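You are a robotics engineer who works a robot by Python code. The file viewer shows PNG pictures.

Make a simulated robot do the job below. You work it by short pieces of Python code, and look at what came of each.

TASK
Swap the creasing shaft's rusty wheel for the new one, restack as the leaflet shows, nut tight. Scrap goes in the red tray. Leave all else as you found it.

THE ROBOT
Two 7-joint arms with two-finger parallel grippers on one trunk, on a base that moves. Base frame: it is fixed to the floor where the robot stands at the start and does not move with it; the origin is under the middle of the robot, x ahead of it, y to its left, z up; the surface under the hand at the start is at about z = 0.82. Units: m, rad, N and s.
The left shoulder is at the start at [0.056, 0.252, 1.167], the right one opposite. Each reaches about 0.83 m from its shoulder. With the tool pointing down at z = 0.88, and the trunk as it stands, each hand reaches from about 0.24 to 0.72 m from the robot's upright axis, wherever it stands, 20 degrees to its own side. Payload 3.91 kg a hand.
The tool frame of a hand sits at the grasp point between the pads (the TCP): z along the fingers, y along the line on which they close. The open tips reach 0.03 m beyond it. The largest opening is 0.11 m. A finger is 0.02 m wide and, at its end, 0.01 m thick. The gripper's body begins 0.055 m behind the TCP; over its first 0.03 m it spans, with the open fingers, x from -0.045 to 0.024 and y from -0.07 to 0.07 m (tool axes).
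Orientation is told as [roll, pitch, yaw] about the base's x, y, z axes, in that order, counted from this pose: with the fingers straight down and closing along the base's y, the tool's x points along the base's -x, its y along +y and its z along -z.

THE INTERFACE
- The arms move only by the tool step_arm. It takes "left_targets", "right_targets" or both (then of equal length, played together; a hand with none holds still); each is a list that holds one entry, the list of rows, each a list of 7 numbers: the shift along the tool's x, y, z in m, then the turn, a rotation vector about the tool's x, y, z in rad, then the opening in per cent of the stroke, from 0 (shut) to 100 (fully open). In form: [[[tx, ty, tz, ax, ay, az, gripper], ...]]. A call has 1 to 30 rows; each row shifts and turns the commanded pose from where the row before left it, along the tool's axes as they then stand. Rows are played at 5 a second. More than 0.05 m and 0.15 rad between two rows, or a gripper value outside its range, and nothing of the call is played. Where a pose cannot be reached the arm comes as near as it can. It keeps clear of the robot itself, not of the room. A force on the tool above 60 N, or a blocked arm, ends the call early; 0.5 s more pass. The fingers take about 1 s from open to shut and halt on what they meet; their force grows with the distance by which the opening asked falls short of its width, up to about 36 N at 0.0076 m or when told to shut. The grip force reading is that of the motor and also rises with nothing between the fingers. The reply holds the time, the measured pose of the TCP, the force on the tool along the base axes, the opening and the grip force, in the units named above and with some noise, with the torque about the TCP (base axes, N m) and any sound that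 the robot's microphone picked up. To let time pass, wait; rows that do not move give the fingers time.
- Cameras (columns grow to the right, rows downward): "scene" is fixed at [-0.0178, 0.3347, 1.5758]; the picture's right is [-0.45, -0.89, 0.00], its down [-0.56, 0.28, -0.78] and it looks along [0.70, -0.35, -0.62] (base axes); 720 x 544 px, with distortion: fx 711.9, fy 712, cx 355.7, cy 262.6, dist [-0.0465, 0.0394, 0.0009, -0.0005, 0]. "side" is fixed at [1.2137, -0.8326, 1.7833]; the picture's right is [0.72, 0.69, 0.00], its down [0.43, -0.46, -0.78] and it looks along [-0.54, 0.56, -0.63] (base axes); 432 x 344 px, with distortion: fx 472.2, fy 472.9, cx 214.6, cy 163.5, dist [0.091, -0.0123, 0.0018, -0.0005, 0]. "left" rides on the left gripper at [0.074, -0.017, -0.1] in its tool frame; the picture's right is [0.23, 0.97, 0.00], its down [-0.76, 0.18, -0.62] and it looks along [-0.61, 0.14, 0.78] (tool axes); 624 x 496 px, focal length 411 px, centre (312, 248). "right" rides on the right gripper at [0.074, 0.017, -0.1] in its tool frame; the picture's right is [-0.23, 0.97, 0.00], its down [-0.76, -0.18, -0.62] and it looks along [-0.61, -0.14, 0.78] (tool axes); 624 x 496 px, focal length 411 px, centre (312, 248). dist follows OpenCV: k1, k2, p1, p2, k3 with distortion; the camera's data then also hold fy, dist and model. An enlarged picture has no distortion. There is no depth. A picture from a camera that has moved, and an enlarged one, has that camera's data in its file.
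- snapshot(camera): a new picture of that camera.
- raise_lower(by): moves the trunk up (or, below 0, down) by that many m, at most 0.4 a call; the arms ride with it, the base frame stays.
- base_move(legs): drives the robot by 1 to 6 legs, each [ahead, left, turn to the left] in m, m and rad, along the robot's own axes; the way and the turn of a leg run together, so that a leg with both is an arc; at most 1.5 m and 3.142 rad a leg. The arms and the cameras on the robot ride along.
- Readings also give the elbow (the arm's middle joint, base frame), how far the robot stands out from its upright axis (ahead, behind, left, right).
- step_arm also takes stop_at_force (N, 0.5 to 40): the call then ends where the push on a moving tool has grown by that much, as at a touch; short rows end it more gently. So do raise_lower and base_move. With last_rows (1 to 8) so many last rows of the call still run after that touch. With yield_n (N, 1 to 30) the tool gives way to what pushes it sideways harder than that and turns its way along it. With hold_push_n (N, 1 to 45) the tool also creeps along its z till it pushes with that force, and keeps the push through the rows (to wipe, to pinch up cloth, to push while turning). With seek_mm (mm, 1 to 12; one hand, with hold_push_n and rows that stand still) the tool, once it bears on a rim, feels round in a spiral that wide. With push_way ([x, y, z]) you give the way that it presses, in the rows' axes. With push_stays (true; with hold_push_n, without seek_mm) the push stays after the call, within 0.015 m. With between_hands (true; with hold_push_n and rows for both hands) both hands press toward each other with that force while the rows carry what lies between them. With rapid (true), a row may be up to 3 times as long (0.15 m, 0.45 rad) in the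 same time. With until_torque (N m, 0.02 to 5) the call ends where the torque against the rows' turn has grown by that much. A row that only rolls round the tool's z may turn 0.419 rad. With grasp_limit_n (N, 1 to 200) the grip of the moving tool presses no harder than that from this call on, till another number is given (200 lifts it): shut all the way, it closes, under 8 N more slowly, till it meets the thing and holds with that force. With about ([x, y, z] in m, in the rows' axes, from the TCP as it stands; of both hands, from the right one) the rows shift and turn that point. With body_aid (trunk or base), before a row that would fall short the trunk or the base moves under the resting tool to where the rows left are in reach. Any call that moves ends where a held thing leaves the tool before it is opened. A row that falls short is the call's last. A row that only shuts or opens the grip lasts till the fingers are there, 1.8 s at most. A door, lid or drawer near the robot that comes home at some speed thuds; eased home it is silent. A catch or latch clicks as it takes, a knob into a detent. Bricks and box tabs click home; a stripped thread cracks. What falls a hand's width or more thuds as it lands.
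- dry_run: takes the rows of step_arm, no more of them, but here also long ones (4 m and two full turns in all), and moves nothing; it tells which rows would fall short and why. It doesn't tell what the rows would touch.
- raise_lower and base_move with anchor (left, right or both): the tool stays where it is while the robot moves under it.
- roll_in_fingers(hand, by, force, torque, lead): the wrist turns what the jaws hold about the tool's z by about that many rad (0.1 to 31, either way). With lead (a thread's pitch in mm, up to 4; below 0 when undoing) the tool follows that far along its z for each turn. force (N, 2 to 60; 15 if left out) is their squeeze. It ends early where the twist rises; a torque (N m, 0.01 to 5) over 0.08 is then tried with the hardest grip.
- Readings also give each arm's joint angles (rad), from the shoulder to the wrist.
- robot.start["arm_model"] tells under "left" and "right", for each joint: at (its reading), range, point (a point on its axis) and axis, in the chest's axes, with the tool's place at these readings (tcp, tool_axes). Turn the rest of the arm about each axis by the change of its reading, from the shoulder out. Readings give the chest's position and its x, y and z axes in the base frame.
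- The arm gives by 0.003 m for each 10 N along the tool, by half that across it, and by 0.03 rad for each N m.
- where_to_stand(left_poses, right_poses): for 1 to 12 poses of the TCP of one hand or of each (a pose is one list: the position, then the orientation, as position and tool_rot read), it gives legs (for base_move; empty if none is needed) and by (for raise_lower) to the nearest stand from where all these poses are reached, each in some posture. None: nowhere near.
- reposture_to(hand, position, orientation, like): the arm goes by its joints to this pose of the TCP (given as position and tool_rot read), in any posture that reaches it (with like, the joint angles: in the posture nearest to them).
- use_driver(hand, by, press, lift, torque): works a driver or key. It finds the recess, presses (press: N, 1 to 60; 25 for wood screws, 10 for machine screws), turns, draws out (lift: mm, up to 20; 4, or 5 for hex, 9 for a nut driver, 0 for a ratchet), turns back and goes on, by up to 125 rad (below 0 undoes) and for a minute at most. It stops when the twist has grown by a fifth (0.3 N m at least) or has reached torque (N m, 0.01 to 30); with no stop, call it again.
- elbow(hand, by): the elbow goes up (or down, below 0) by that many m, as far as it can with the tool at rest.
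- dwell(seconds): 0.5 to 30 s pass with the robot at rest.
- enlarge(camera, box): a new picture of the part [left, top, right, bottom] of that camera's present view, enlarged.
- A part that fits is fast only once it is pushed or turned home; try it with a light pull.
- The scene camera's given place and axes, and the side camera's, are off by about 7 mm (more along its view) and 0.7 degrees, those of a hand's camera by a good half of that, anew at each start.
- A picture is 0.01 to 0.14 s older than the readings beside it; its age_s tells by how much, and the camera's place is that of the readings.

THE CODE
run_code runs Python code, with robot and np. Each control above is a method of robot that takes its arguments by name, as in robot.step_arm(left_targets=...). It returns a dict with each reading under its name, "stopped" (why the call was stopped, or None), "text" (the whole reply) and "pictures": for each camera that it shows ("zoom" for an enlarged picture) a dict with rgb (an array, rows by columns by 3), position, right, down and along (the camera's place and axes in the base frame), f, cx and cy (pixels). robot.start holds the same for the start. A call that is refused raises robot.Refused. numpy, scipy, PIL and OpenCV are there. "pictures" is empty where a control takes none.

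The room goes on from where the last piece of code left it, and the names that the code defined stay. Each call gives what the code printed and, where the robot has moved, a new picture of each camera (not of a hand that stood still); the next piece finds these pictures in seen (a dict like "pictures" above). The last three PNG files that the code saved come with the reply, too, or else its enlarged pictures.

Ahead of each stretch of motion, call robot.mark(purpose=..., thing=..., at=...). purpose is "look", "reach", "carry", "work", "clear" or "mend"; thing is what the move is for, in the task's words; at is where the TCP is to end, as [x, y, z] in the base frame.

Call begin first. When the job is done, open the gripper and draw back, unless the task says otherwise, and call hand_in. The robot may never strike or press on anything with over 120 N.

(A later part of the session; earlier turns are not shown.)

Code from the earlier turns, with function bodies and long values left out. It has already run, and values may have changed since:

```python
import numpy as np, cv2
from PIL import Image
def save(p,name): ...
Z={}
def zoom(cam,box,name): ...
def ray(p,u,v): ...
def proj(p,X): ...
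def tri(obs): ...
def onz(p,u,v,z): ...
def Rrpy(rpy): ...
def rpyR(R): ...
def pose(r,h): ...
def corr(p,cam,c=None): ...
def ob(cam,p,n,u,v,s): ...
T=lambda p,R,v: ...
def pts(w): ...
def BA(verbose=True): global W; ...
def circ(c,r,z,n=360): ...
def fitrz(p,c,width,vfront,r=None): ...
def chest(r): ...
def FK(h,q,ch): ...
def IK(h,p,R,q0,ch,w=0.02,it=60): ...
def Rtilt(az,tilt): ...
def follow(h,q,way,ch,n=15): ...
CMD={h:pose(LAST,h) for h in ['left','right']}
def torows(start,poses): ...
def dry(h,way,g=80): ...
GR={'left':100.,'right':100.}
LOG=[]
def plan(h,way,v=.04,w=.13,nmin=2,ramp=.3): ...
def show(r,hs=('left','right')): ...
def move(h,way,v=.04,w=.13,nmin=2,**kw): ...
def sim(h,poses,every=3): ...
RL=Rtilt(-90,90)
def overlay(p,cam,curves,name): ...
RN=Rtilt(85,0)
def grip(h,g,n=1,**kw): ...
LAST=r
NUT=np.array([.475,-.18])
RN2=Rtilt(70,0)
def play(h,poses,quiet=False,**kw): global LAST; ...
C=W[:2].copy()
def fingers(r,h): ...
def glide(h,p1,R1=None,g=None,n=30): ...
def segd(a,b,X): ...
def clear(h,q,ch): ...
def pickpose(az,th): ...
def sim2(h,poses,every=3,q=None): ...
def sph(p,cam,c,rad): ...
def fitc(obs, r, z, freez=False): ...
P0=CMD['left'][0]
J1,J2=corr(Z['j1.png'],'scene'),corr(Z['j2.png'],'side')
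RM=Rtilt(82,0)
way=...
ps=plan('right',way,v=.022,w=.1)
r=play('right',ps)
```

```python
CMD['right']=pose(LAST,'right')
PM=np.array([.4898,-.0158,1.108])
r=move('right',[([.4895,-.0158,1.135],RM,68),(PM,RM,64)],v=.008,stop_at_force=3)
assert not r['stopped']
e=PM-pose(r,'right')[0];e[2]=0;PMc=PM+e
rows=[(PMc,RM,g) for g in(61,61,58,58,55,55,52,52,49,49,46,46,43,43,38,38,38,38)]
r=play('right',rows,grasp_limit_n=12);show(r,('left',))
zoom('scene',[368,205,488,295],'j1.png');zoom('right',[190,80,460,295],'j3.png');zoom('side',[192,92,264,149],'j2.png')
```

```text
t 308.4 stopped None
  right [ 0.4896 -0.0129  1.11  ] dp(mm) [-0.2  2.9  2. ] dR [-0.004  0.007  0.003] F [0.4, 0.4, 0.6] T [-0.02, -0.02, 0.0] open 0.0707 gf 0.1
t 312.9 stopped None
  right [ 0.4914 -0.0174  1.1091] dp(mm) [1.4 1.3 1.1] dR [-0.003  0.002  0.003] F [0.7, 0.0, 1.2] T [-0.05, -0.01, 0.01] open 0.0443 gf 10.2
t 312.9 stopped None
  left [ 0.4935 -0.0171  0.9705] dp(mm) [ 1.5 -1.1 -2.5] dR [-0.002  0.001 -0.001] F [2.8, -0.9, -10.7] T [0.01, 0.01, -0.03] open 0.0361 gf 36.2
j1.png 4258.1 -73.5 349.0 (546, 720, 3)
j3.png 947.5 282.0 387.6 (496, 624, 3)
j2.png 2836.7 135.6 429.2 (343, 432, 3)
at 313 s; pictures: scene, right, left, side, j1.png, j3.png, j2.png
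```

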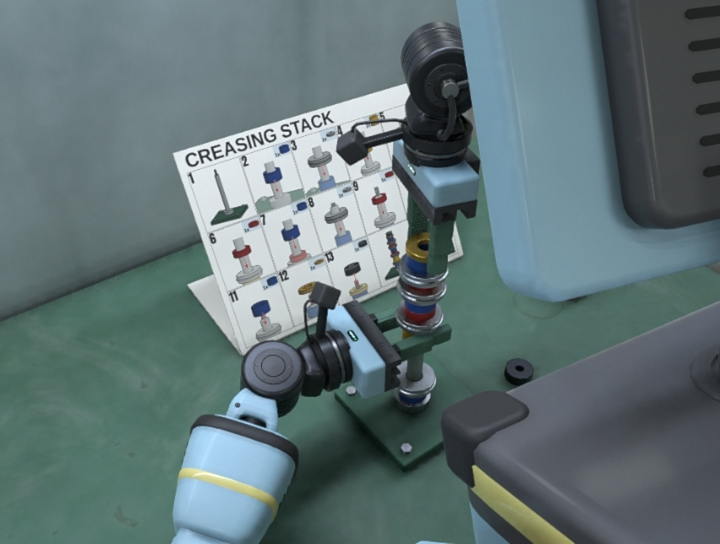

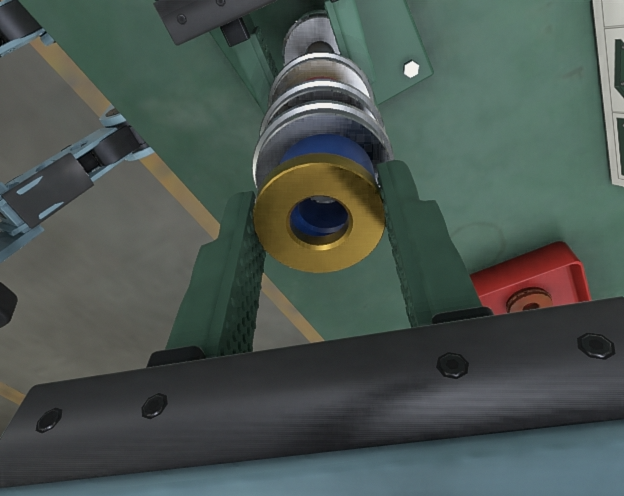

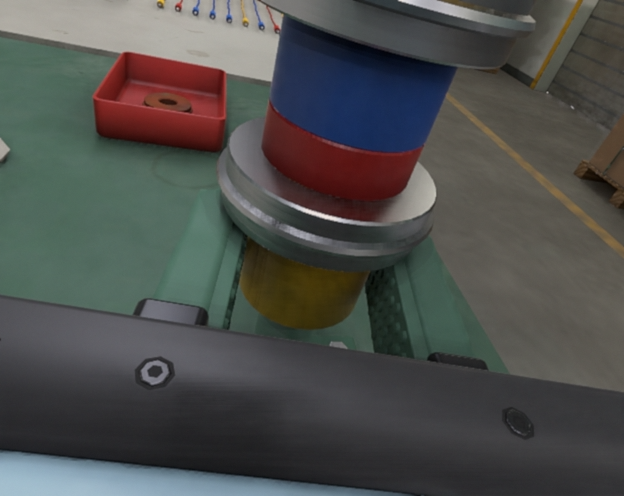

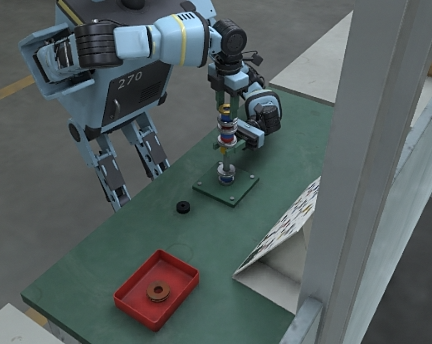

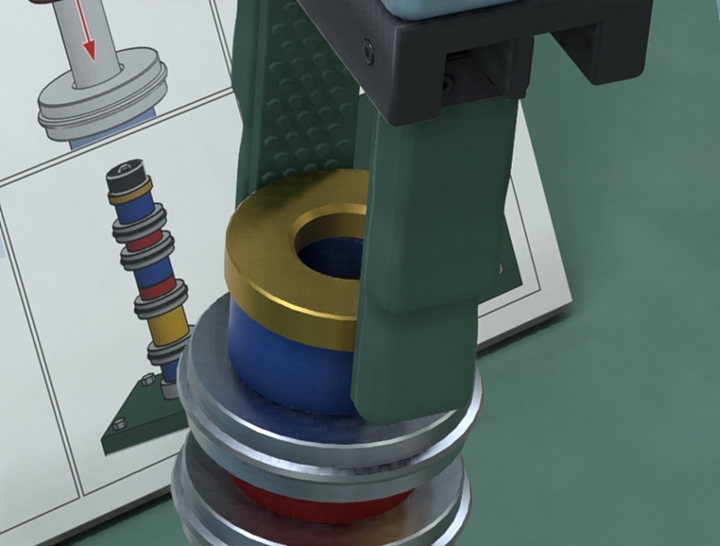

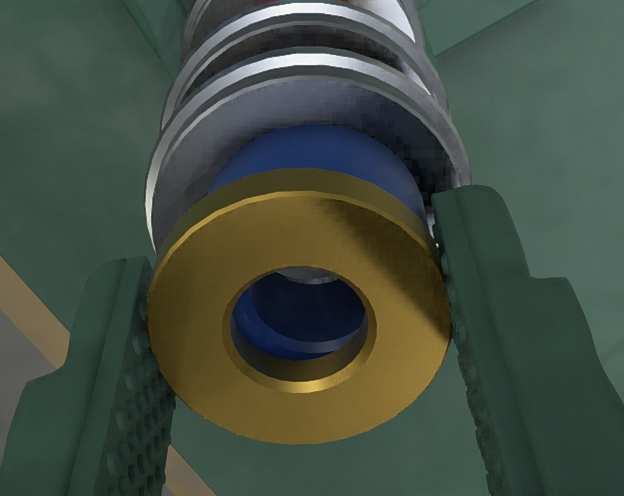

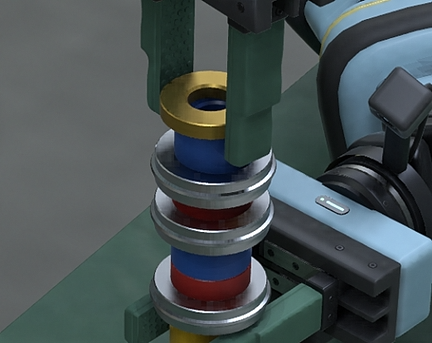

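```python
J1,J2,J3=corr(Z['j1.png'],'scene'),corr(Z['j2.png'],'side'),corr(Z['j3.png'],'right')
print('blue',fitc([(J1,229,433,413),(J2,174,258,175)],.019,1.068,True))
Xw=onz(J3,300,328,1.0962);print('washer',Xw, tri([(J1,352,242),(J2,208.5,96)]))
p,R=pose(LAST,'right');WWT=R.T@(Xw-p);print(WWT)
robot.mark(purpose='carry',thing='stack above the new wheel',at=[float(C[0]),float(C[1]),.901])
P0=CMD['left'][0]
r=move('left',[(P0+[.0003,-.0002,-.076],RL,0)],v=.0028,stop_at_force=6);show(r,('right',))
zoom('scene',[350,230,500,420],'j1.png');zoom('side',[180,92,280,200],'j2.png')
```

```text
blue (array([ 1.6, -0.1]), np.float64(1.0679), array([-0.4, -0.1, -0.4,  0.1]))
washer [ 0.4891 -0.0158  1.0962] (array([ 0.4896, -0.0165,  1.0959]), [0.1, 0.1])
[ 0.0014 -0.0025  0.0129]
stopped in row 29 (left hand): the force on the tool changed by as much as was asked; the commanded pose now lies on the row's line, as far along as the tool got
t 319.3 stopped stopped in row 29 (left hand): the force on the tool changed by as much as was asked; the commanded pose now lies on the row's line, as far along as the tool got
  left [ 0.4934 -0.0149  0.9019] dp(mm) [1.1 1.3 0. ] dR [-0.001  0.    -0.002] F [-0.4, 0.2, -7.6] T [-0.02, 0.0, 0.0] open 0.0361 gf 35.9
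t 319.3 stopped stopped in row 29 (left hand): the force on the tool changed by as much as was asked; the commanded pose now lies on the row's line, as far along as the tool got
  right [ 0.4899 -0.0174  1.1075] dp(mm) [-0.1  1.3 -0.5] dR [-0.003  0.002  0.003] F [0.6, -0.5, 0.4] T [0.0, 0.01, -0.01] open 0.0443 gf 9.7
j1.png 2040.2 160.4 93.8 (546, 720, 3)
j2.png 1503.5 167.1 227.0 (343, 432, 3)
at 319 s; pictures: scene, left, side, j1.png, j2.png
```

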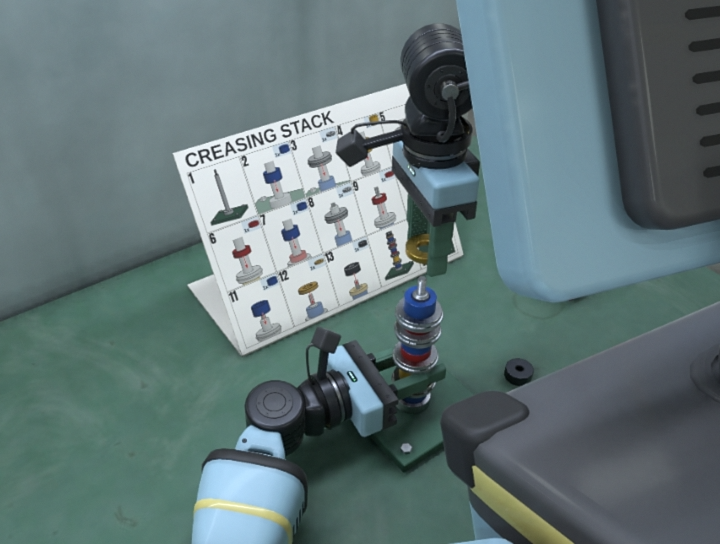

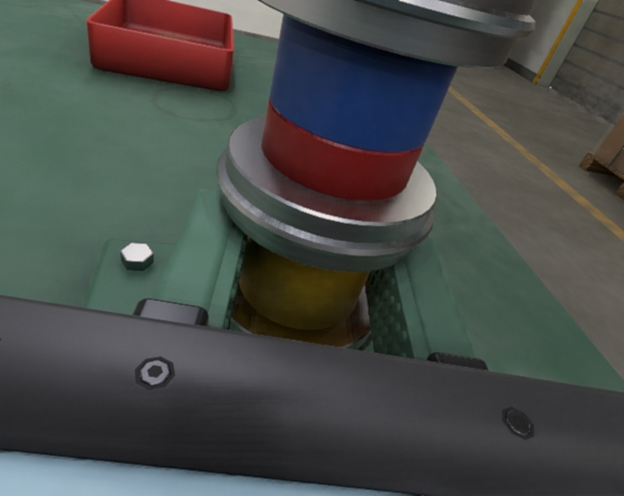

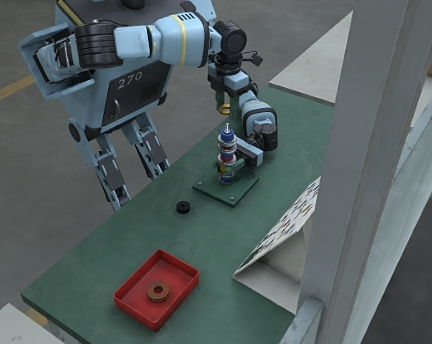

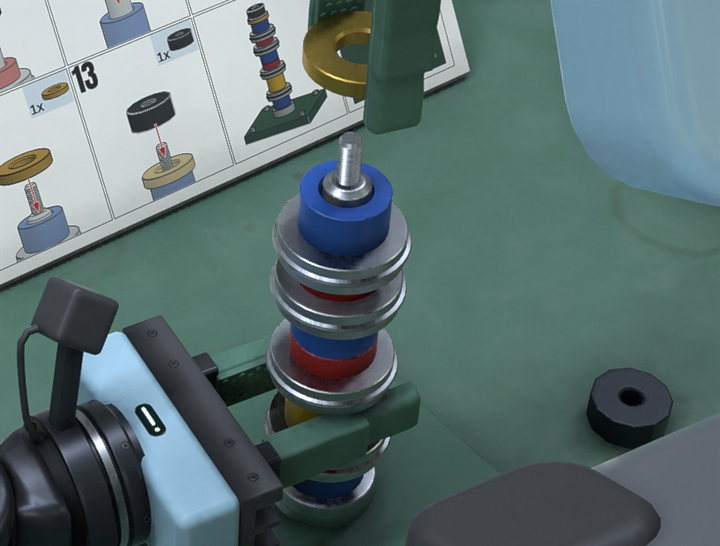

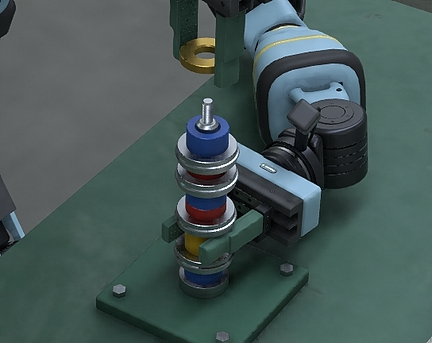

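```python
P0=CMD['left'][0]
robot.mark(purpose='clear',thing='stack above the new wheel',at=[.49,.2,.95])
play('left',[(P0,RL,g) for g in(36,50,64)],quiet=True)
r=move('left',[(P0+[0,.075,.002],RL,64),([.49,.2,.95],RL,64)],v=.028)
zoom('scene',[368,205,488,295],'j1.png');zoom('side',[192,92,264,149],'j2.png');zoom('right',[190,80,460,295],'j3.png')
show(r,('right',))
```

```text
t 323.2 stopped None
  left [0.4909 0.2023 0.9496] dp(mm) [ 0.9  2.3 -0.4] dR [-0.008 -0.002  0.002] F [-0.2, 0.4, -0.3] T [0.02, 0.0, -0.02] open 0.0703 gf 0.0
j1.png 4258.1 -73.5 349.0 (546, 720, 3)
j2.png 2836.7 135.6 429.2 (343, 432, 3)
j3.png 947.5 282.0 387.6 (496, 624, 3)
t 323.2 stopped None
  right [ 0.4896 -0.0174  1.1077] dp(mm) [-0.4  1.3 -0.3] dR [-0.003  0.002  0.003] F [-0.1, 0.4, 0.7] T [0.01, 0.0, 0.02] open 0.0443 gf 10.2
at 323 s; pictures: scene, left, side, j1.png, j2.png, j3.png
```

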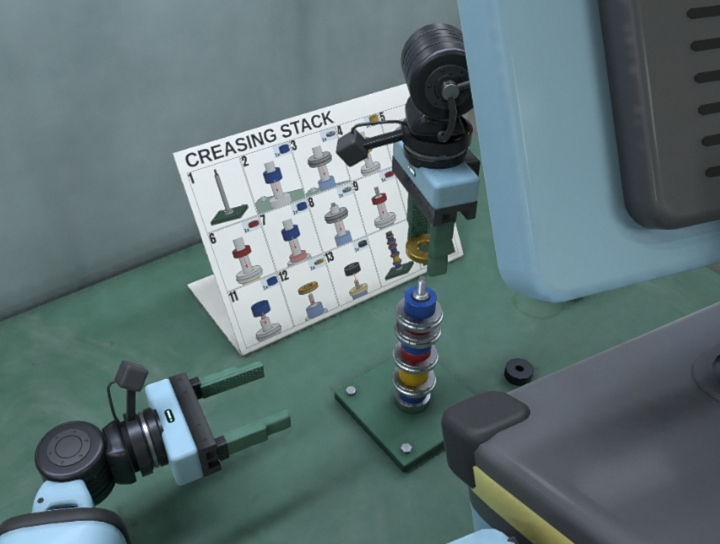

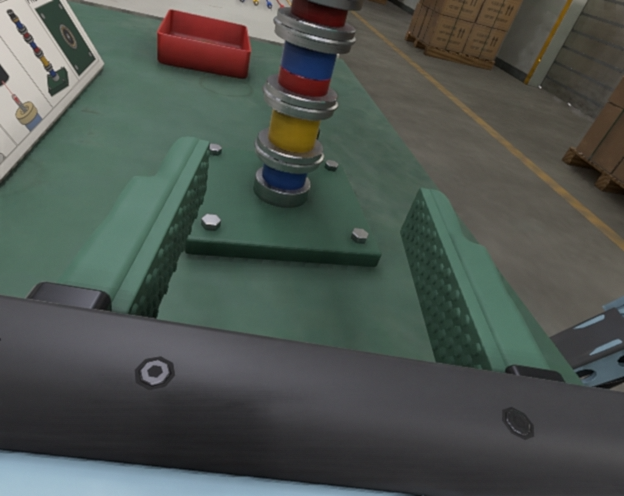

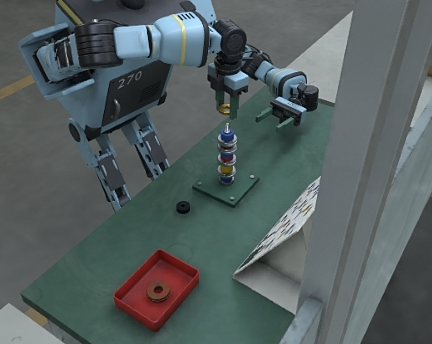

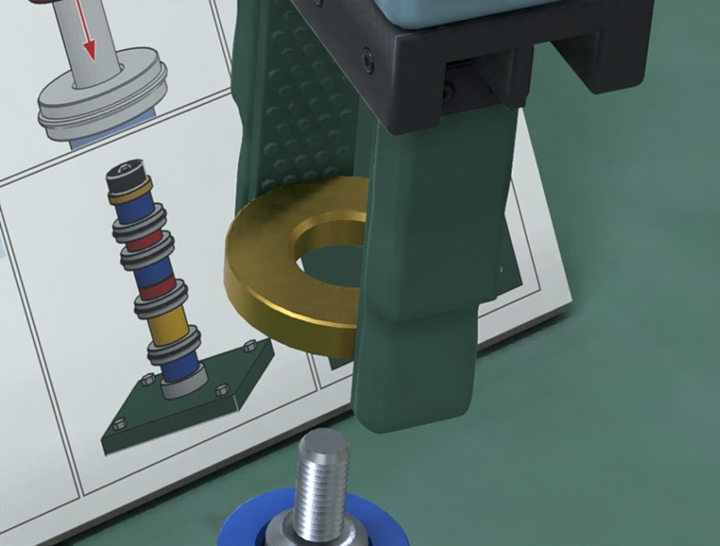

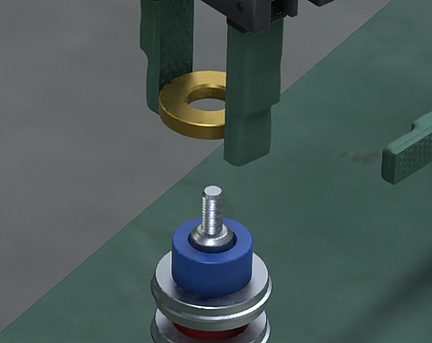

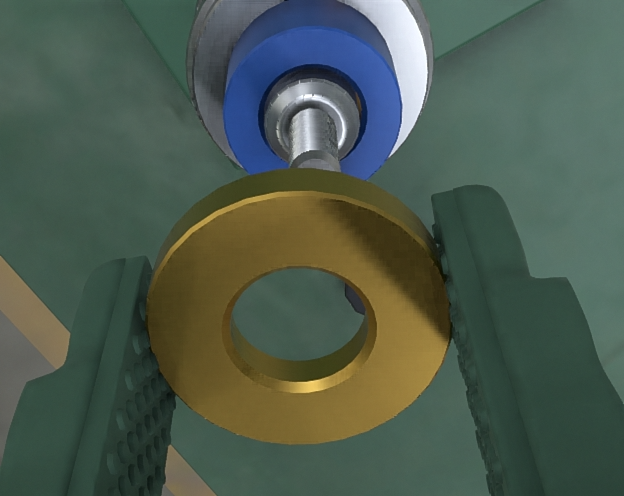

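```python
J1,J2=corr(Z['j1.png'],'scene'),corr(Z['j2.png'],'side')
Xw=tri([(J1,352,249),(J2,207.5,98)])[0];print(Xw);AX=np.array([.4929,-.0163])
d=np.r_[AX,1.038]-Xw;print(d)
P0=CMD['right'][0]
robot.mark(purpose='carry',thing='brass washer',at=[.4935,-.017,1.041])
r=move('right',[(P0+d*[1,1,.4],RM,38),(P0+d,RM,38)],v=.005,stop_at_force=4)
zoom('scene',[360,250,480,340],'j1.png');zoom('side',[192,102,264,159],'j2.png');zoom('right',[190,80,460,295],'j3.png')
```

```text
[ 0.4891 -0.0164  1.0946]
[ 0.0038  0.0001 -0.0566]
t 326.7 stopped None
  right [ 0.4932 -0.0174  1.0516] dp(mm) [-0.6  1.2  0.2] dR [-0.003  0.002  0.003] F [-0.4, -0.9, -0.8] T [0.01, -0.02, 0.0] open 0.0443 gf 10.0
j1.png 4264.1 -26.0 78.8 (546, 720, 3)
j2.png 2836.7 135.6 369.0 (343, 432, 3)
j3.png 947.5 282.0 387.6 (496, 624, 3)
at 327 s; pictures: scene, right, left, side, j1.png, j2.png, j3.png
```

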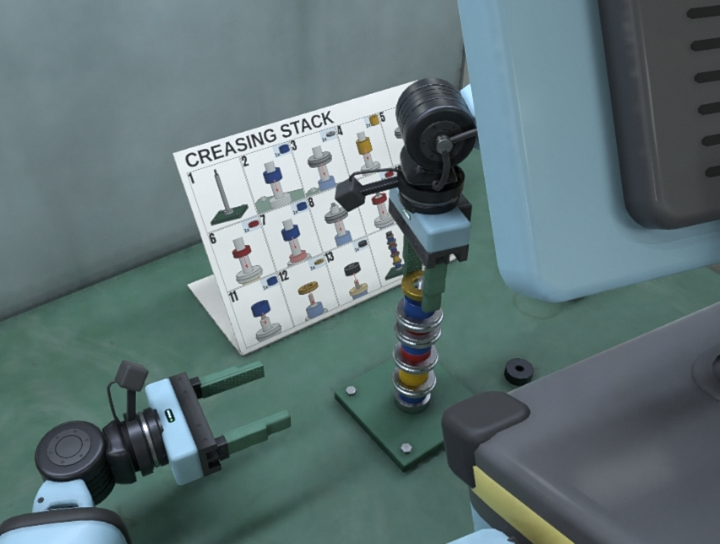

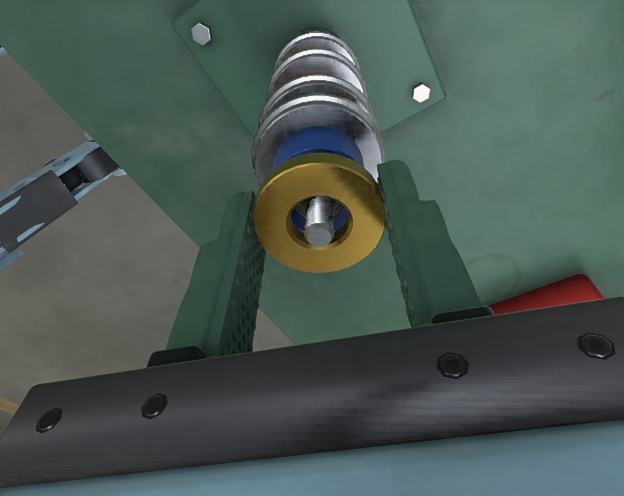

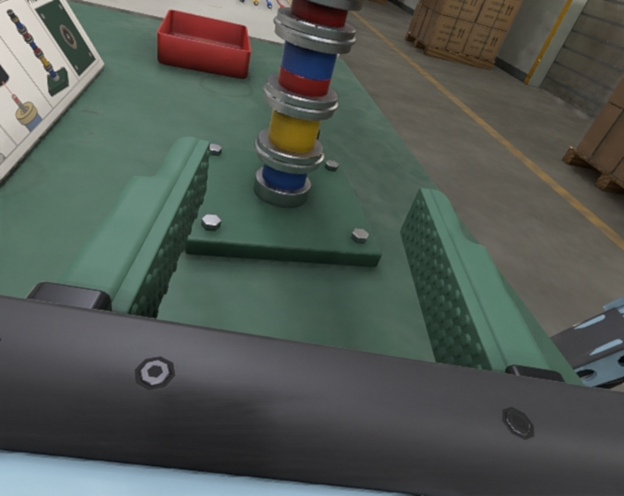

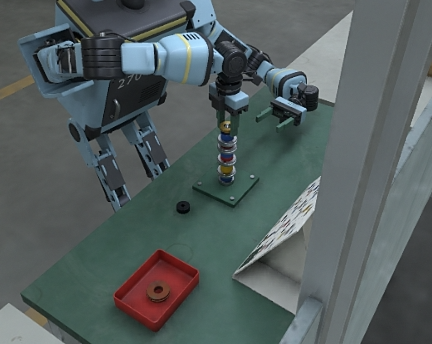

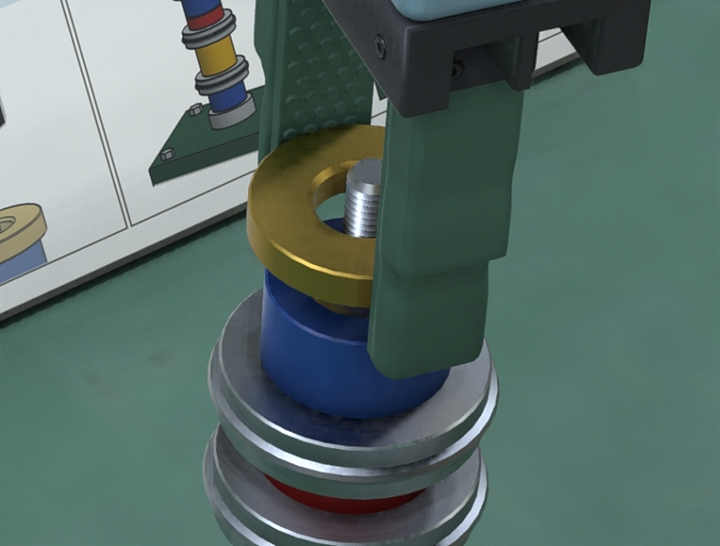

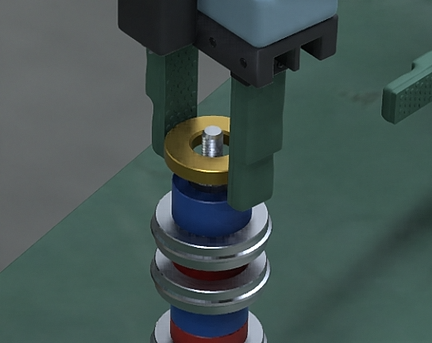

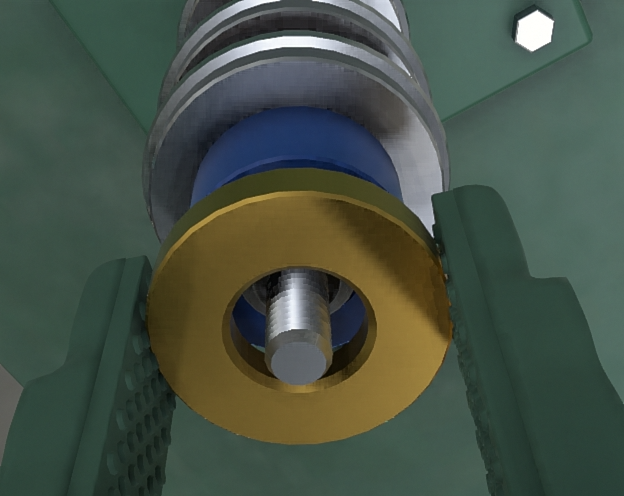

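```python
J3=corr(Z['j3.png'],'right');a=onz(J3,300,328,1.0387);b=onz(J3,298,363,1.046);print(a,b,b-a)
d=np.r_[np.clip((b-a)[:2],-.001,.001)*.7,-.015]
P0=CMD['right'][0]
r=move('right',[(P0+d*[1,1,.3],RM,38),(P0+d,RM,38)],v=.002,stop_at_force=3)
P0=CMD['right'][0]
robot.mark(purpose='clear',thing='brass washer',at=[.49,-.03,1.1])
r=play('right',[(P0,RM,g) for g in(44,52,56)])
zoom('scene',[360,260,480,350],'j1.png');zoom('right',[190,80,460,295],'j3.png')
```

```text
[ 0.4936 -0.0146  1.0387] [ 0.4929 -0.0154  1.046 ] [-0.0007 -0.0008  0.0073]
stopped in row 10 (right hand): the force on the tool changed by as much as was asked; the commanded pose now lies on the row's line, as far along as the tool got
t 329.3 stopped stopped in row 10 (right hand): the force on the tool changed by as much as was asked; the commanded pose now lies on the row's line, as far along as the tool got
  right [ 0.4935 -0.0169  1.0413] dp(mm) [0.2 2.3 0. ] dR [-0.003  0.002  0.003] F [0.3, 0.0, 0.6] T [-0.04, -0.01, 0.01] open 0.0443 gf 9.8
t 330.0 stopped None
  right [ 0.4935 -0.0169  1.0412] dp(mm) [ 0.2  2.3 -0.1] dR [-0.003  0.002  0.003] F [0.5, -0.3, -0.5] T [-0.01, -0.03, 0.01] open 0.0616 gf 0.0
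j1.png 4261.1 -25.9 18.9 (546, 720, 3)
j3.png 947.5 282.0 387.6 (496, 624, 3)
at 330 s; pictures: scene, right, side, j1.png, j3.png
```

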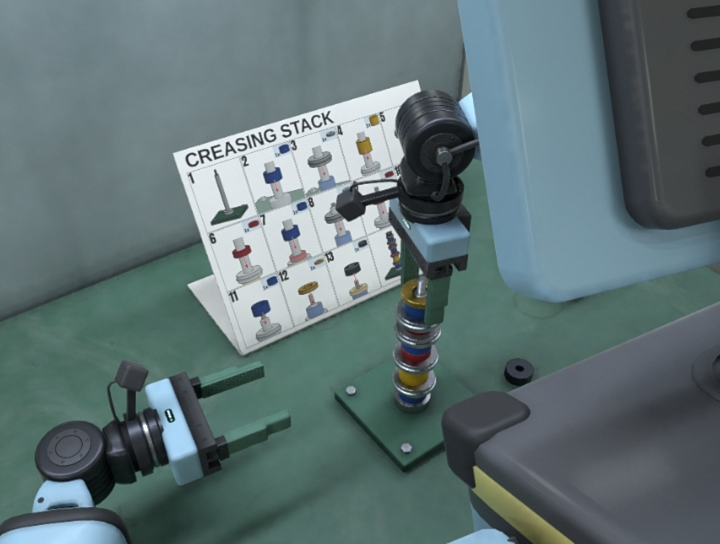

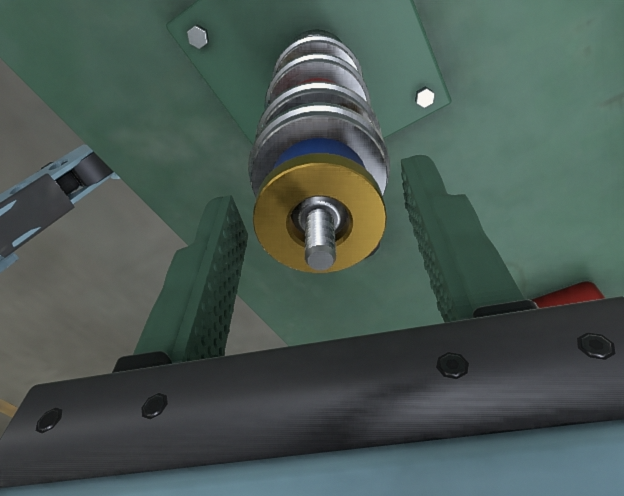

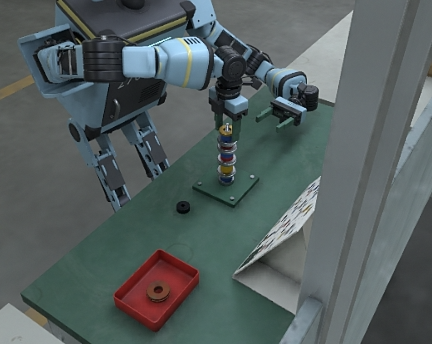

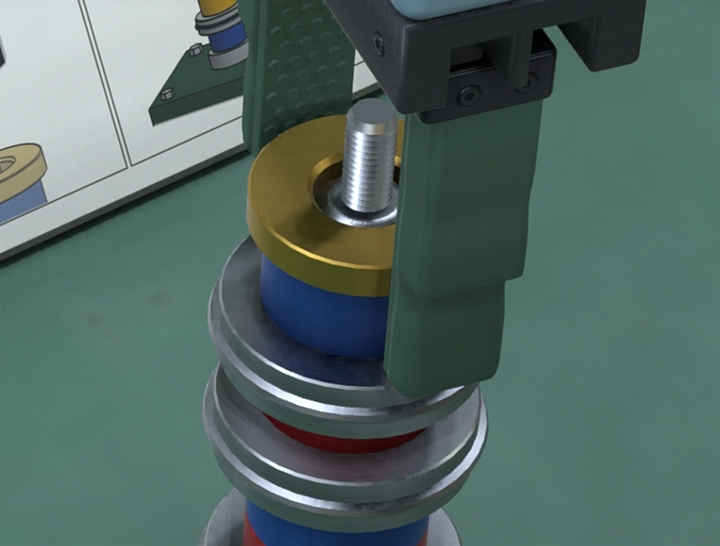

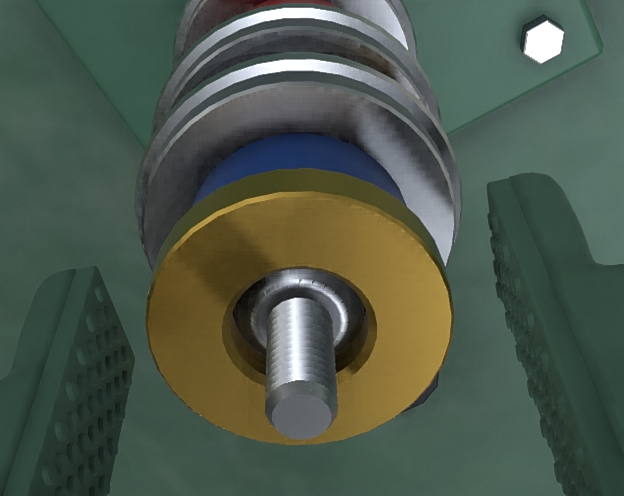

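```python
CMD['right']=pose(LAST,'right');P0=CMD['right'][0]
robot.mark(purpose='reach',thing='nut',at=[.475,-.18,.853])
way=[(P0+[0,0,.045],RM,56),([.488,-.075,1.1],Rtilt(79,0),54),([.478,-.168,1.02],Rtilt(73,0),52),(np.r_[NUT,.885],RN2,50)]
ps=plan('right',way,v=.032);sim('right',ps,2)
print(robot.dry_run(right_targets=[torows(CMD['right'],ps)])['text'])
r=play('right',ps)
zoom('right',[220,80,420,240],'j3.png')
```

```text
0 [ 0.494 -0.017  1.046] q [ 2.43  0.2  -1.92  1.54 -1.13  1.35 -0.22] e0.000 elb [ 0.36 -0.29  1.29] wr [ 0.49 -0.02  1.24] tipz 1.016 tip-shaft 0.041
2 [ 0.493 -0.017  1.088] q [ 2.48  0.2  -1.88  1.5  -1.07  1.42 -0.24] e0.000 elb [ 0.35 -0.29  1.31] wr [ 0.49 -0.02  1.28] tipz 1.058 tip-shaft 0.041
4 [ 0.488 -0.077  1.1  ] q [ 2.53  0.37 -1.9   1.63 -1.08  1.44 -0.23] e0.000 elb [ 0.34 -0.35  1.32] wr [ 0.49 -0.08  1.29] tipz 1.070 tip-shaft 0.060
6 [ 0.482 -0.131  1.073] q [ 2.52  0.52 -1.95  1.76 -1.14  1.4  -0.2 ] e0.000 elb [ 0.32 -0.39  1.3 ] wr [ 0.48 -0.13  1.26] tipz 1.043 tip-shaft 0.106
8 [ 0.478 -0.167  1.023] q [ 2.47  0.61 -2.03  1.85 -1.24  1.32 -0.17] e0.000 elb [ 0.32 -0.42  1.28] wr [ 0.48 -0.17  1.21] tipz 0.993 tip-shaft 0.139
10 [ 0.476 -0.176  0.962] q [ 2.38  0.63 -2.09  1.88 -1.35  1.21 -0.11] e0.000 elb [ 0.33 -0.43  1.25] wr [ 0.48 -0.18  1.15] tipz 0.932 tip-shaft 0.147
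12 [ 0.475 -0.18   0.905] q [ 2.28  0.61 -2.15  1.87 -1.45  1.12 -0.06] e0.000 elb [ 0.34 -0.42  1.23] wr [ 0.48 -0.18  1.1 ] tipz 0.875 tip-shaft 0.150
14 [ 0.475 -0.18   0.885] q [ 2.24  0.6  -2.16  1.85 -1.49  1.09 -0.05] e0.000 elb [ 0.34 -0.42  1.22] wr [ 0.47 -0.18  1.08] tipz 0.855 tip-shaft 0.150
every row is in reach
t 333.4 stopped None
  right [ 0.4743 -0.1804  0.8833] dp(mm) [-0.7 -0.4 -1.7] dR [-0.002  0.002  0.005] F [-0.8, 0.4, 0.0] T [-0.05, -0.03, -0.03] open 0.0561 gf 0.0
j3.png 1273.2 287.2 520.8 (496, 624, 3)
at 333 s; pictures: scene, right, side, j3.png
```

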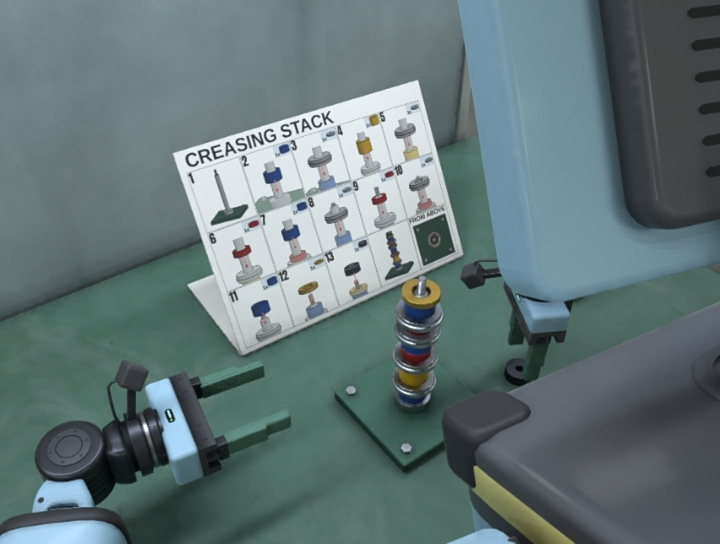

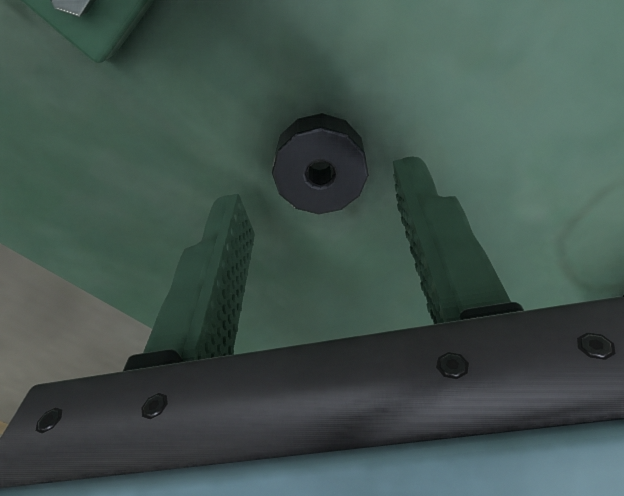

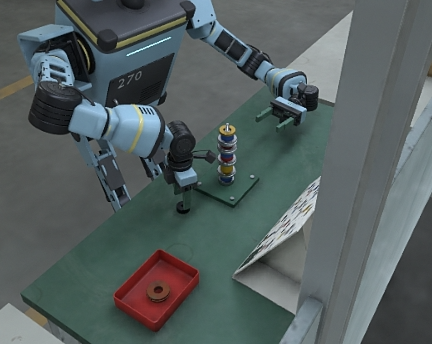

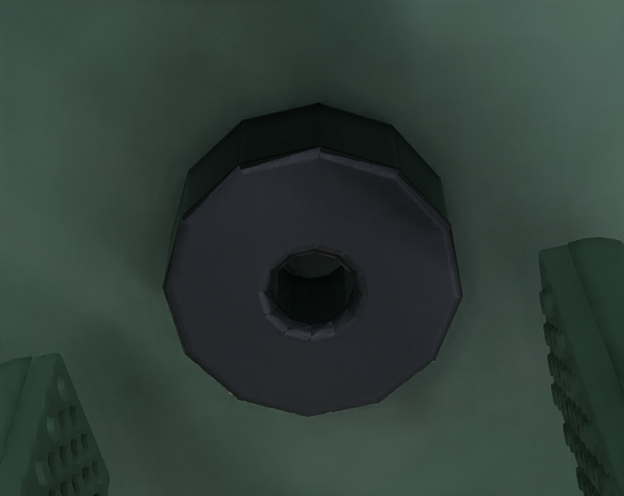

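```python
J3=corr(Z['j3.png'],'right');Xs=np.array([onz(J3,*uv,.8355) for uv in [(319,149),(398,169),(450,223),(462,296),(436,360),(379,402),(308,416),(239,399),(186,353),(164,288),(183,218),(240,166)]]);print(Xs.mean(0),np.linalg.norm(Xs-Xs.mean(0),axis=1).mean())
CMD['right']=(pose(LAST,'right')[0],CMD['right'][1])
PN=np.r_[.4747,-.1799,.8535]
r=move('right',[(PN,RN2,42)],v=.012)
r=grip('right',0,5,grasp_limit_n=25);RNU=r
s=robot.snapshot(camera='right')['pictures']['right'];save(s,'k0.png')
robot.mark(purpose='carry',thing='nut',at=[.493,-.016,1.067])
way=[([.476,-.178,.96],Rtilt(72,0),0),([.481,-.14,1.075],Rtilt(78,0),0),([.489,-.06,1.104],Rtilt(83,0),0),([.4928,-.0165,1.092],RN,0)]
ps=plan('right',way,v=.032);sim('right',ps,2)
r=play('right',ps)
zoom('scene',[360,240,480,330],'j1.png');zoom('side',[192,102,264,159],'j2.png');zoom('right',[220,100,420,280],'j3.png')
```

```text
[ 0.4744 -0.1788  0.8355] 0.019787816399525798
t 334.9 stopped None
  right [ 0.4745 -0.1794  0.8529] dp(mm) [-0.2  0.5 -0.6] dR [-0.002  0.002 -0.001] F [0.5, 0.2, -0.4] T [-0.02, 0.01, -0.01] open 0.0466 gf 0.2
t 336.4 stopped None
  right [ 0.4747 -0.1796  0.8529] dp(mm) [ 0.   0.3 -0.6] dR [ 0.     0.001 -0.001] F [-0.5, -0.6, 0.0] T [-0.01, 0.01, 0.0] open 0.0384 gf 21.5
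0 [ 0.475 -0.18   0.859] q [ 2.19  0.59 -2.18  1.83 -1.53  1.05 -0.04] e0.000 elb [ 0.35 -0.42  1.2 ] wr [ 0.47 -0.18  1.05] tipz 0.829 tip-shaft 0.153
2 [ 0.475 -0.18   0.899] q [ 2.26  0.61 -2.15  1.86 -1.47  1.11 -0.06] e0.000 elb [ 0.34 -0.42  1.22] wr [ 0.47 -0.18  1.09] tipz 0.869 tip-shaft 0.152
4 [ 0.476 -0.178  0.959] q [ 2.37  0.63 -2.1   1.89 -1.36  1.21 -0.12] e0.000 elb [ 0.33 -0.43  1.25] wr [ 0.48 -0.18  1.15] tipz 0.929 tip-shaft 0.151
6 [ 0.478 -0.168  1.019] q [ 2.46  0.62 -2.03  1.86 -1.25  1.3  -0.19] e0.000 elb [ 0.32 -0.42  1.28] wr [ 0.48 -0.17  1.21] tipz 0.989 tip-shaft 0.141
8 [ 0.481 -0.142  1.073] q [ 2.53  0.55 -1.96  1.79 -1.15  1.4  -0.25] e0.000 elb [ 0.32 -0.4   1.3 ] wr [ 0.48 -0.14  1.26] tipz 1.043 tip-shaft 0.115
10 [ 0.486 -0.089  1.1  ] q [ 2.54  0.4  -1.91  1.66 -1.08  1.44 -0.28] e0.000 elb [ 0.33 -0.36  1.32] wr [ 0.49 -0.09  1.29] tipz 1.070 tip-shaft 0.063
12 [ 0.491 -0.035  1.1  ] q [ 2.51  0.25 -1.88  1.54 -1.07  1.44 -0.29] e0.000 elb [ 0.35 -0.31  1.32] wr [ 0.49 -0.03  1.29] tipz 1.070 tip-shaft 0.013
14 [ 0.493 -0.016  1.092] q [ 2.49  0.2  -1.88  1.5  -1.07  1.43 -0.3 ] e0.000 elb [ 0.35 -0.29  1.31] wr [ 0.49 -0.02  1.28] tipz 1.062 tip-shaft 0.014
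stopped in row 9 (right hand): the held thing left the tool; the commanded pose is now the measured one
t 338.6 stopped stopped in row 9 (right hand): the held thing left the tool; the commanded pose is now the measured one
  right [ 0.4771 -0.1642  1.0293] dp(mm) [0. 0. 0.] dR [0. 0. 0.] F [-0.2, -0.9, 0.8] T [0.0, -0.01, -0.01] open 0.0113 gf 0.1
j1.png 4264.1 -26.0 138.8 (546, 720, 3)
j2.png 2836.7 135.6 369.0 (343, 432, 3)
j3.png 1131.7 290.0 407.8 (496, 624, 3)
at 339 s; pictures: scene, right, side, j1.png, j2.png, j3.png
```

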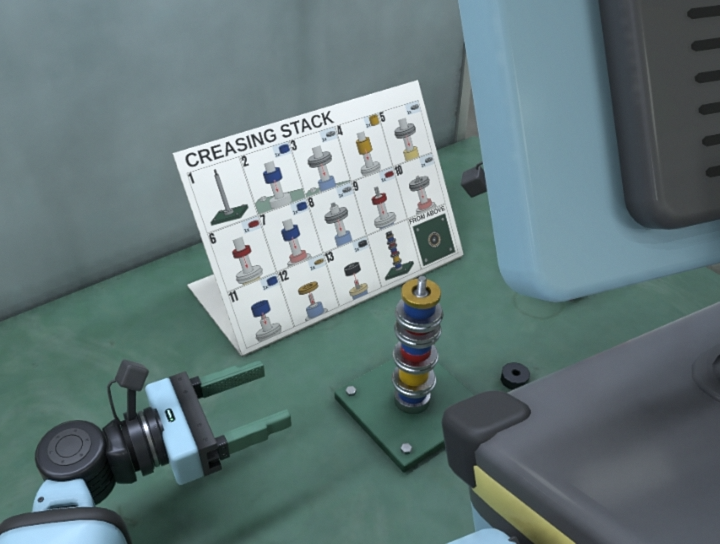

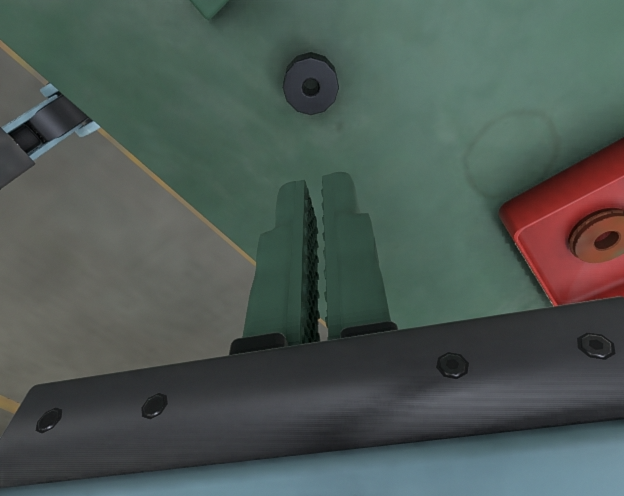

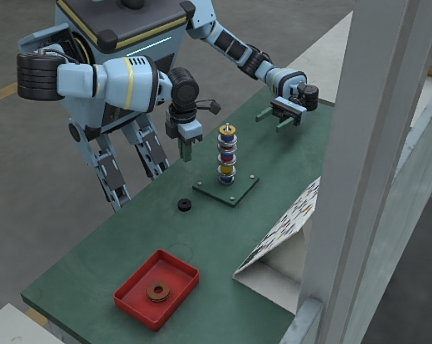

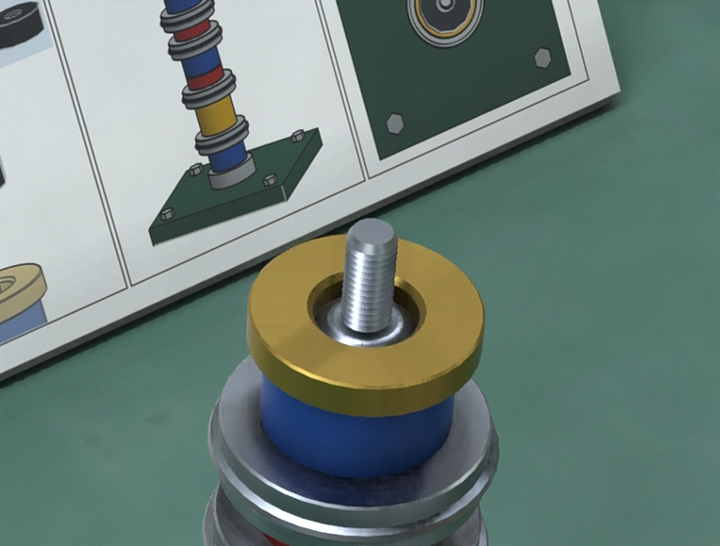

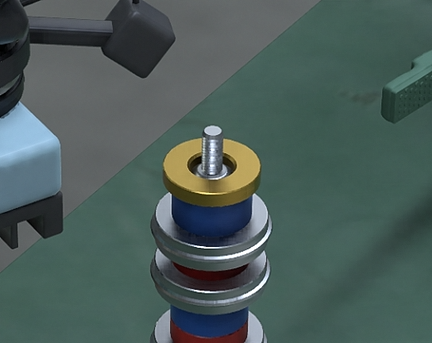

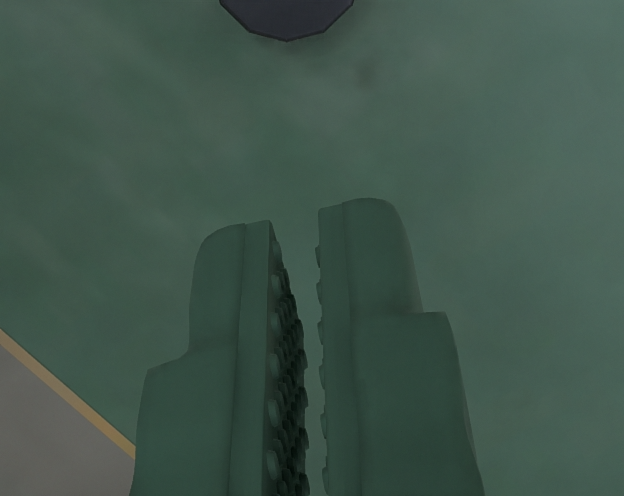

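```python
print(LOG[-2]);print(LOG[-1]);print([round(p[2],1) for p in ps])
Image.fromarray(s['rgb']).save('k0.png')
zoom('right',[255,35,370,127],'j3.png');zoom('scene',[470,340,570,415],'j1.png')
```

```text
time: 336.4
left_position: [0.491, 0.202, 0.9496]
left_tool_rot: [-2.818, 1.563, -1.245]
left_ft_force: [-0.2, 0.0, -0.3]
left_mean force: [0.02, -0.04, 0.22]
left_torque: [0.0, 0.03, 0.01]
left_opening: 0.0703
left_finger_force: 0.1
left_joint angles: [0.864, 0.728, -0.456, 1.532, 2.368, -1.264, 1.663]
left_elbow: [0.1918, 0.4634, 0.9426]
right_position: [0.4747, -0.1796, 0.8529]
right_tool_rot: [-0.001, 0.0, -1.921]
right_ft_force: [-0.5, -0.6, 0.0]
right_mean force: [0.41, -0.15, -0.05]
right_torque: [-0.01, 0.01, 0.0]
right_opening: 0.0384
right_finger_force: 21.5
right_joint angles: [2.178, 0.583, -2.182, 1.824, -1.541, 1.042, -0.035]
right_elbow: [0.3442, -0.4139, 1.1956]
right joints allow a turn about the tool's z of: [3.142, -2.967]
trunk travel left (down, up): [-0.423, 0.091]
robot x, y, heading: [0.003, -0.0032, 0.001]
stands out: [0.547, 0.281, 0.541, 0.492]
chest position: [0.0393, -0.0004, 1.1706]
chest axes: [[0.9115, 0.0, -0.4113], [0.0, 1.0, 0.0], [0.4113, 0.0, 0.9115]]
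time: 338.6
left_position: [0.4912, 0.2006, 0.9502]
left_tool_rot: [-2.771, 1.565, -1.203]
left_ft_force: [0.2, 0.1, -0.9]
left_torque: [0.04, 0.02, 0.0]
left_opening: 0.0703
left_finger_force: 0.0
left_joint angles: [0.867, 0.731, -0.459, 1.534, 2.372, -1.26, 1.663]
left_elbow: [0.1888, 0.4674, 0.9404]
right_position: [0.4771, -0.1642, 1.0293]
right_tool_rot: [0.005, 0.001, -1.84]
right_ft_force: [-0.2, -0.9, 0.8]
right_torque: [0.0, -0.01, -0.01]
right_opening: 0.0113
right_finger_force: 0.1
right_joint angles: [2.482, 0.613, -2.018, 1.859, -1.236, 1.323, -0.187]
right_elbow: [0.3198, -0.42, 1.2831]
right joints allow a turn about the tool's z of: [3.491, -2.793]
trunk travel left (down, up): [-0.425, 0.09]
robot x, y, heading: [0.003, -0.0033, 0.001]
stands out: [0.547, 0.281, 0.541, 0.496]
chest position: [0.0394, 0.0001, 1.1705]
chest axes: [[0.9112, 0.0001, -0.412], [0.0001, 1.0, 0.0004], [0.412, -0.0004, 0.9112]]
heard: thud
stopped in row 9 (right hand): the held thing left the tool; the commanded pose is now the measured one
[0.0, 0.0, 0.0, 0.0, 0.0, 0.0, 0.0, 0.0, 0.0, 0.0, 0.0, 0.0, 0.0, 0.0, 0.0]
j3.png 2214.2 309.3 1148.3 (496, 624, 3)
j1.png 5074.8 -816.6 -548.8 (546, 720, 3)
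at 339 s; pictures: k0.png, j3.png, j1.png
```

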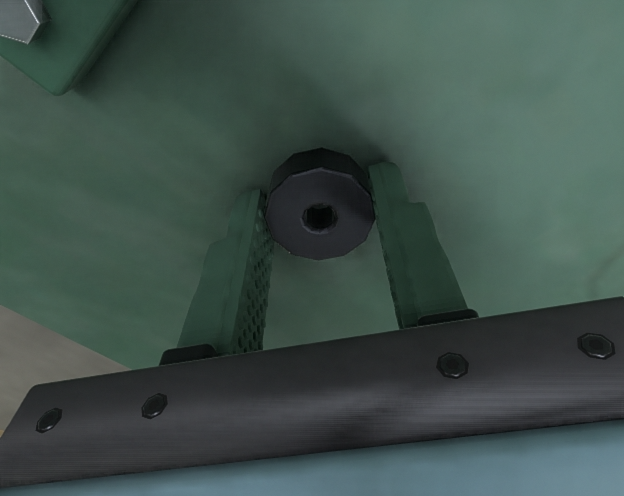

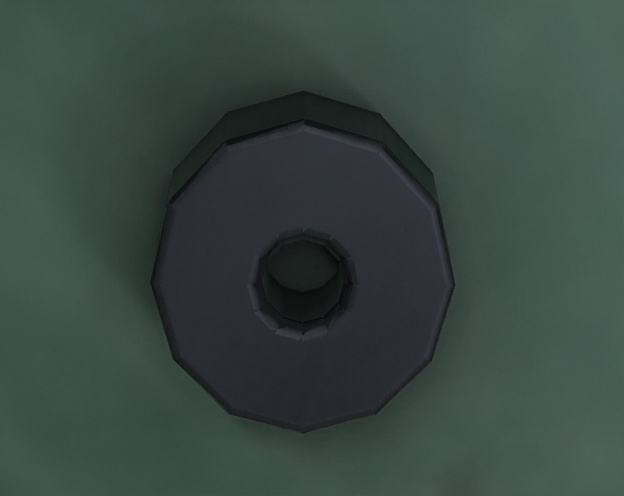

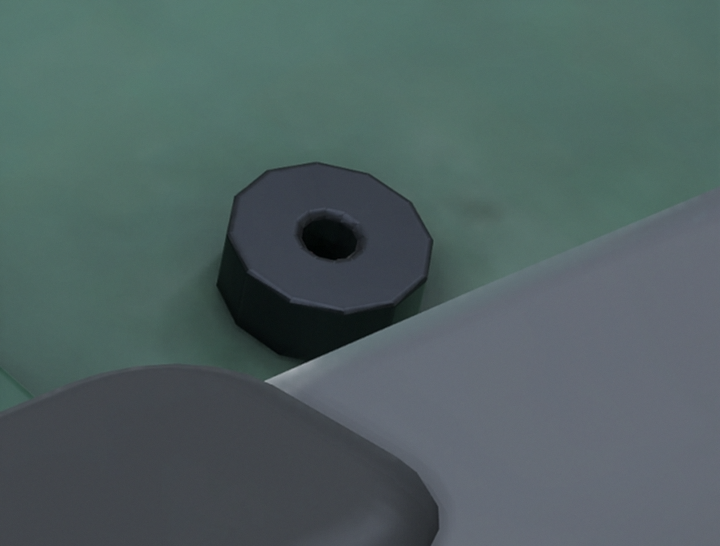

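```python
J3=corr(Z['j3.png'],'right');Xs=np.array([onz(J3,*uv,.8355) for uv in [(303,121),(380,142),(438,205),(454,286),(432,361),(376,414),(304,432),(231,414),(174,360),(152,284),(168,204),(224,142)]]);c=Xs.mean(0);d=Xs[:,:2]-c[:2]
ca=np.degrees(np.angle(np.exp(12j*np.arctan2(d[:,1],d[:,0])).mean())/12);az=ca+15+30*np.round((75-ca-15)/30)
print(c,np.linalg.norm(d,axis=1).mean(),az, onz(corr(Z['j1.png'],'scene'),330,235,.8355))
RN3=Rtilt(az,0);N2=(c[:2]+[.0003,-.001]+onz(corr(Z['j1.png'],'scene'),330,235,.8355)[:2])/2
robot.mark(purpose='mend',thing='nut',at=[float(N2[0]),float(N2[1]),.852])
GR['right']=10
r=move('right',[(np.r_[N2,.93],RN3,52),(np.r_[N2,.878],RN3,52)],v=.03)
zoom('right',[220,80,420,240],'j3.png')
```

```text
[ 0.4698 -0.1692  0.8355] 0.019827755610928467 76.10502229645837 [ 0.4694 -0.1697  0.8355]
t 341.0 stopped None
  right [ 0.4709 -0.1689  0.878 ] dp(mm) [1.2 1.  0. ] dR [0.002 0.    0.002] F [0.5, -0.9, -0.4] T [0.03, -0.02, -0.04] open 0.0573 gf 0.0
j3.png 1273.2 287.2 520.8 (496, 624, 3)
at 341 s; pictures: scene, right, side, j3.png
```

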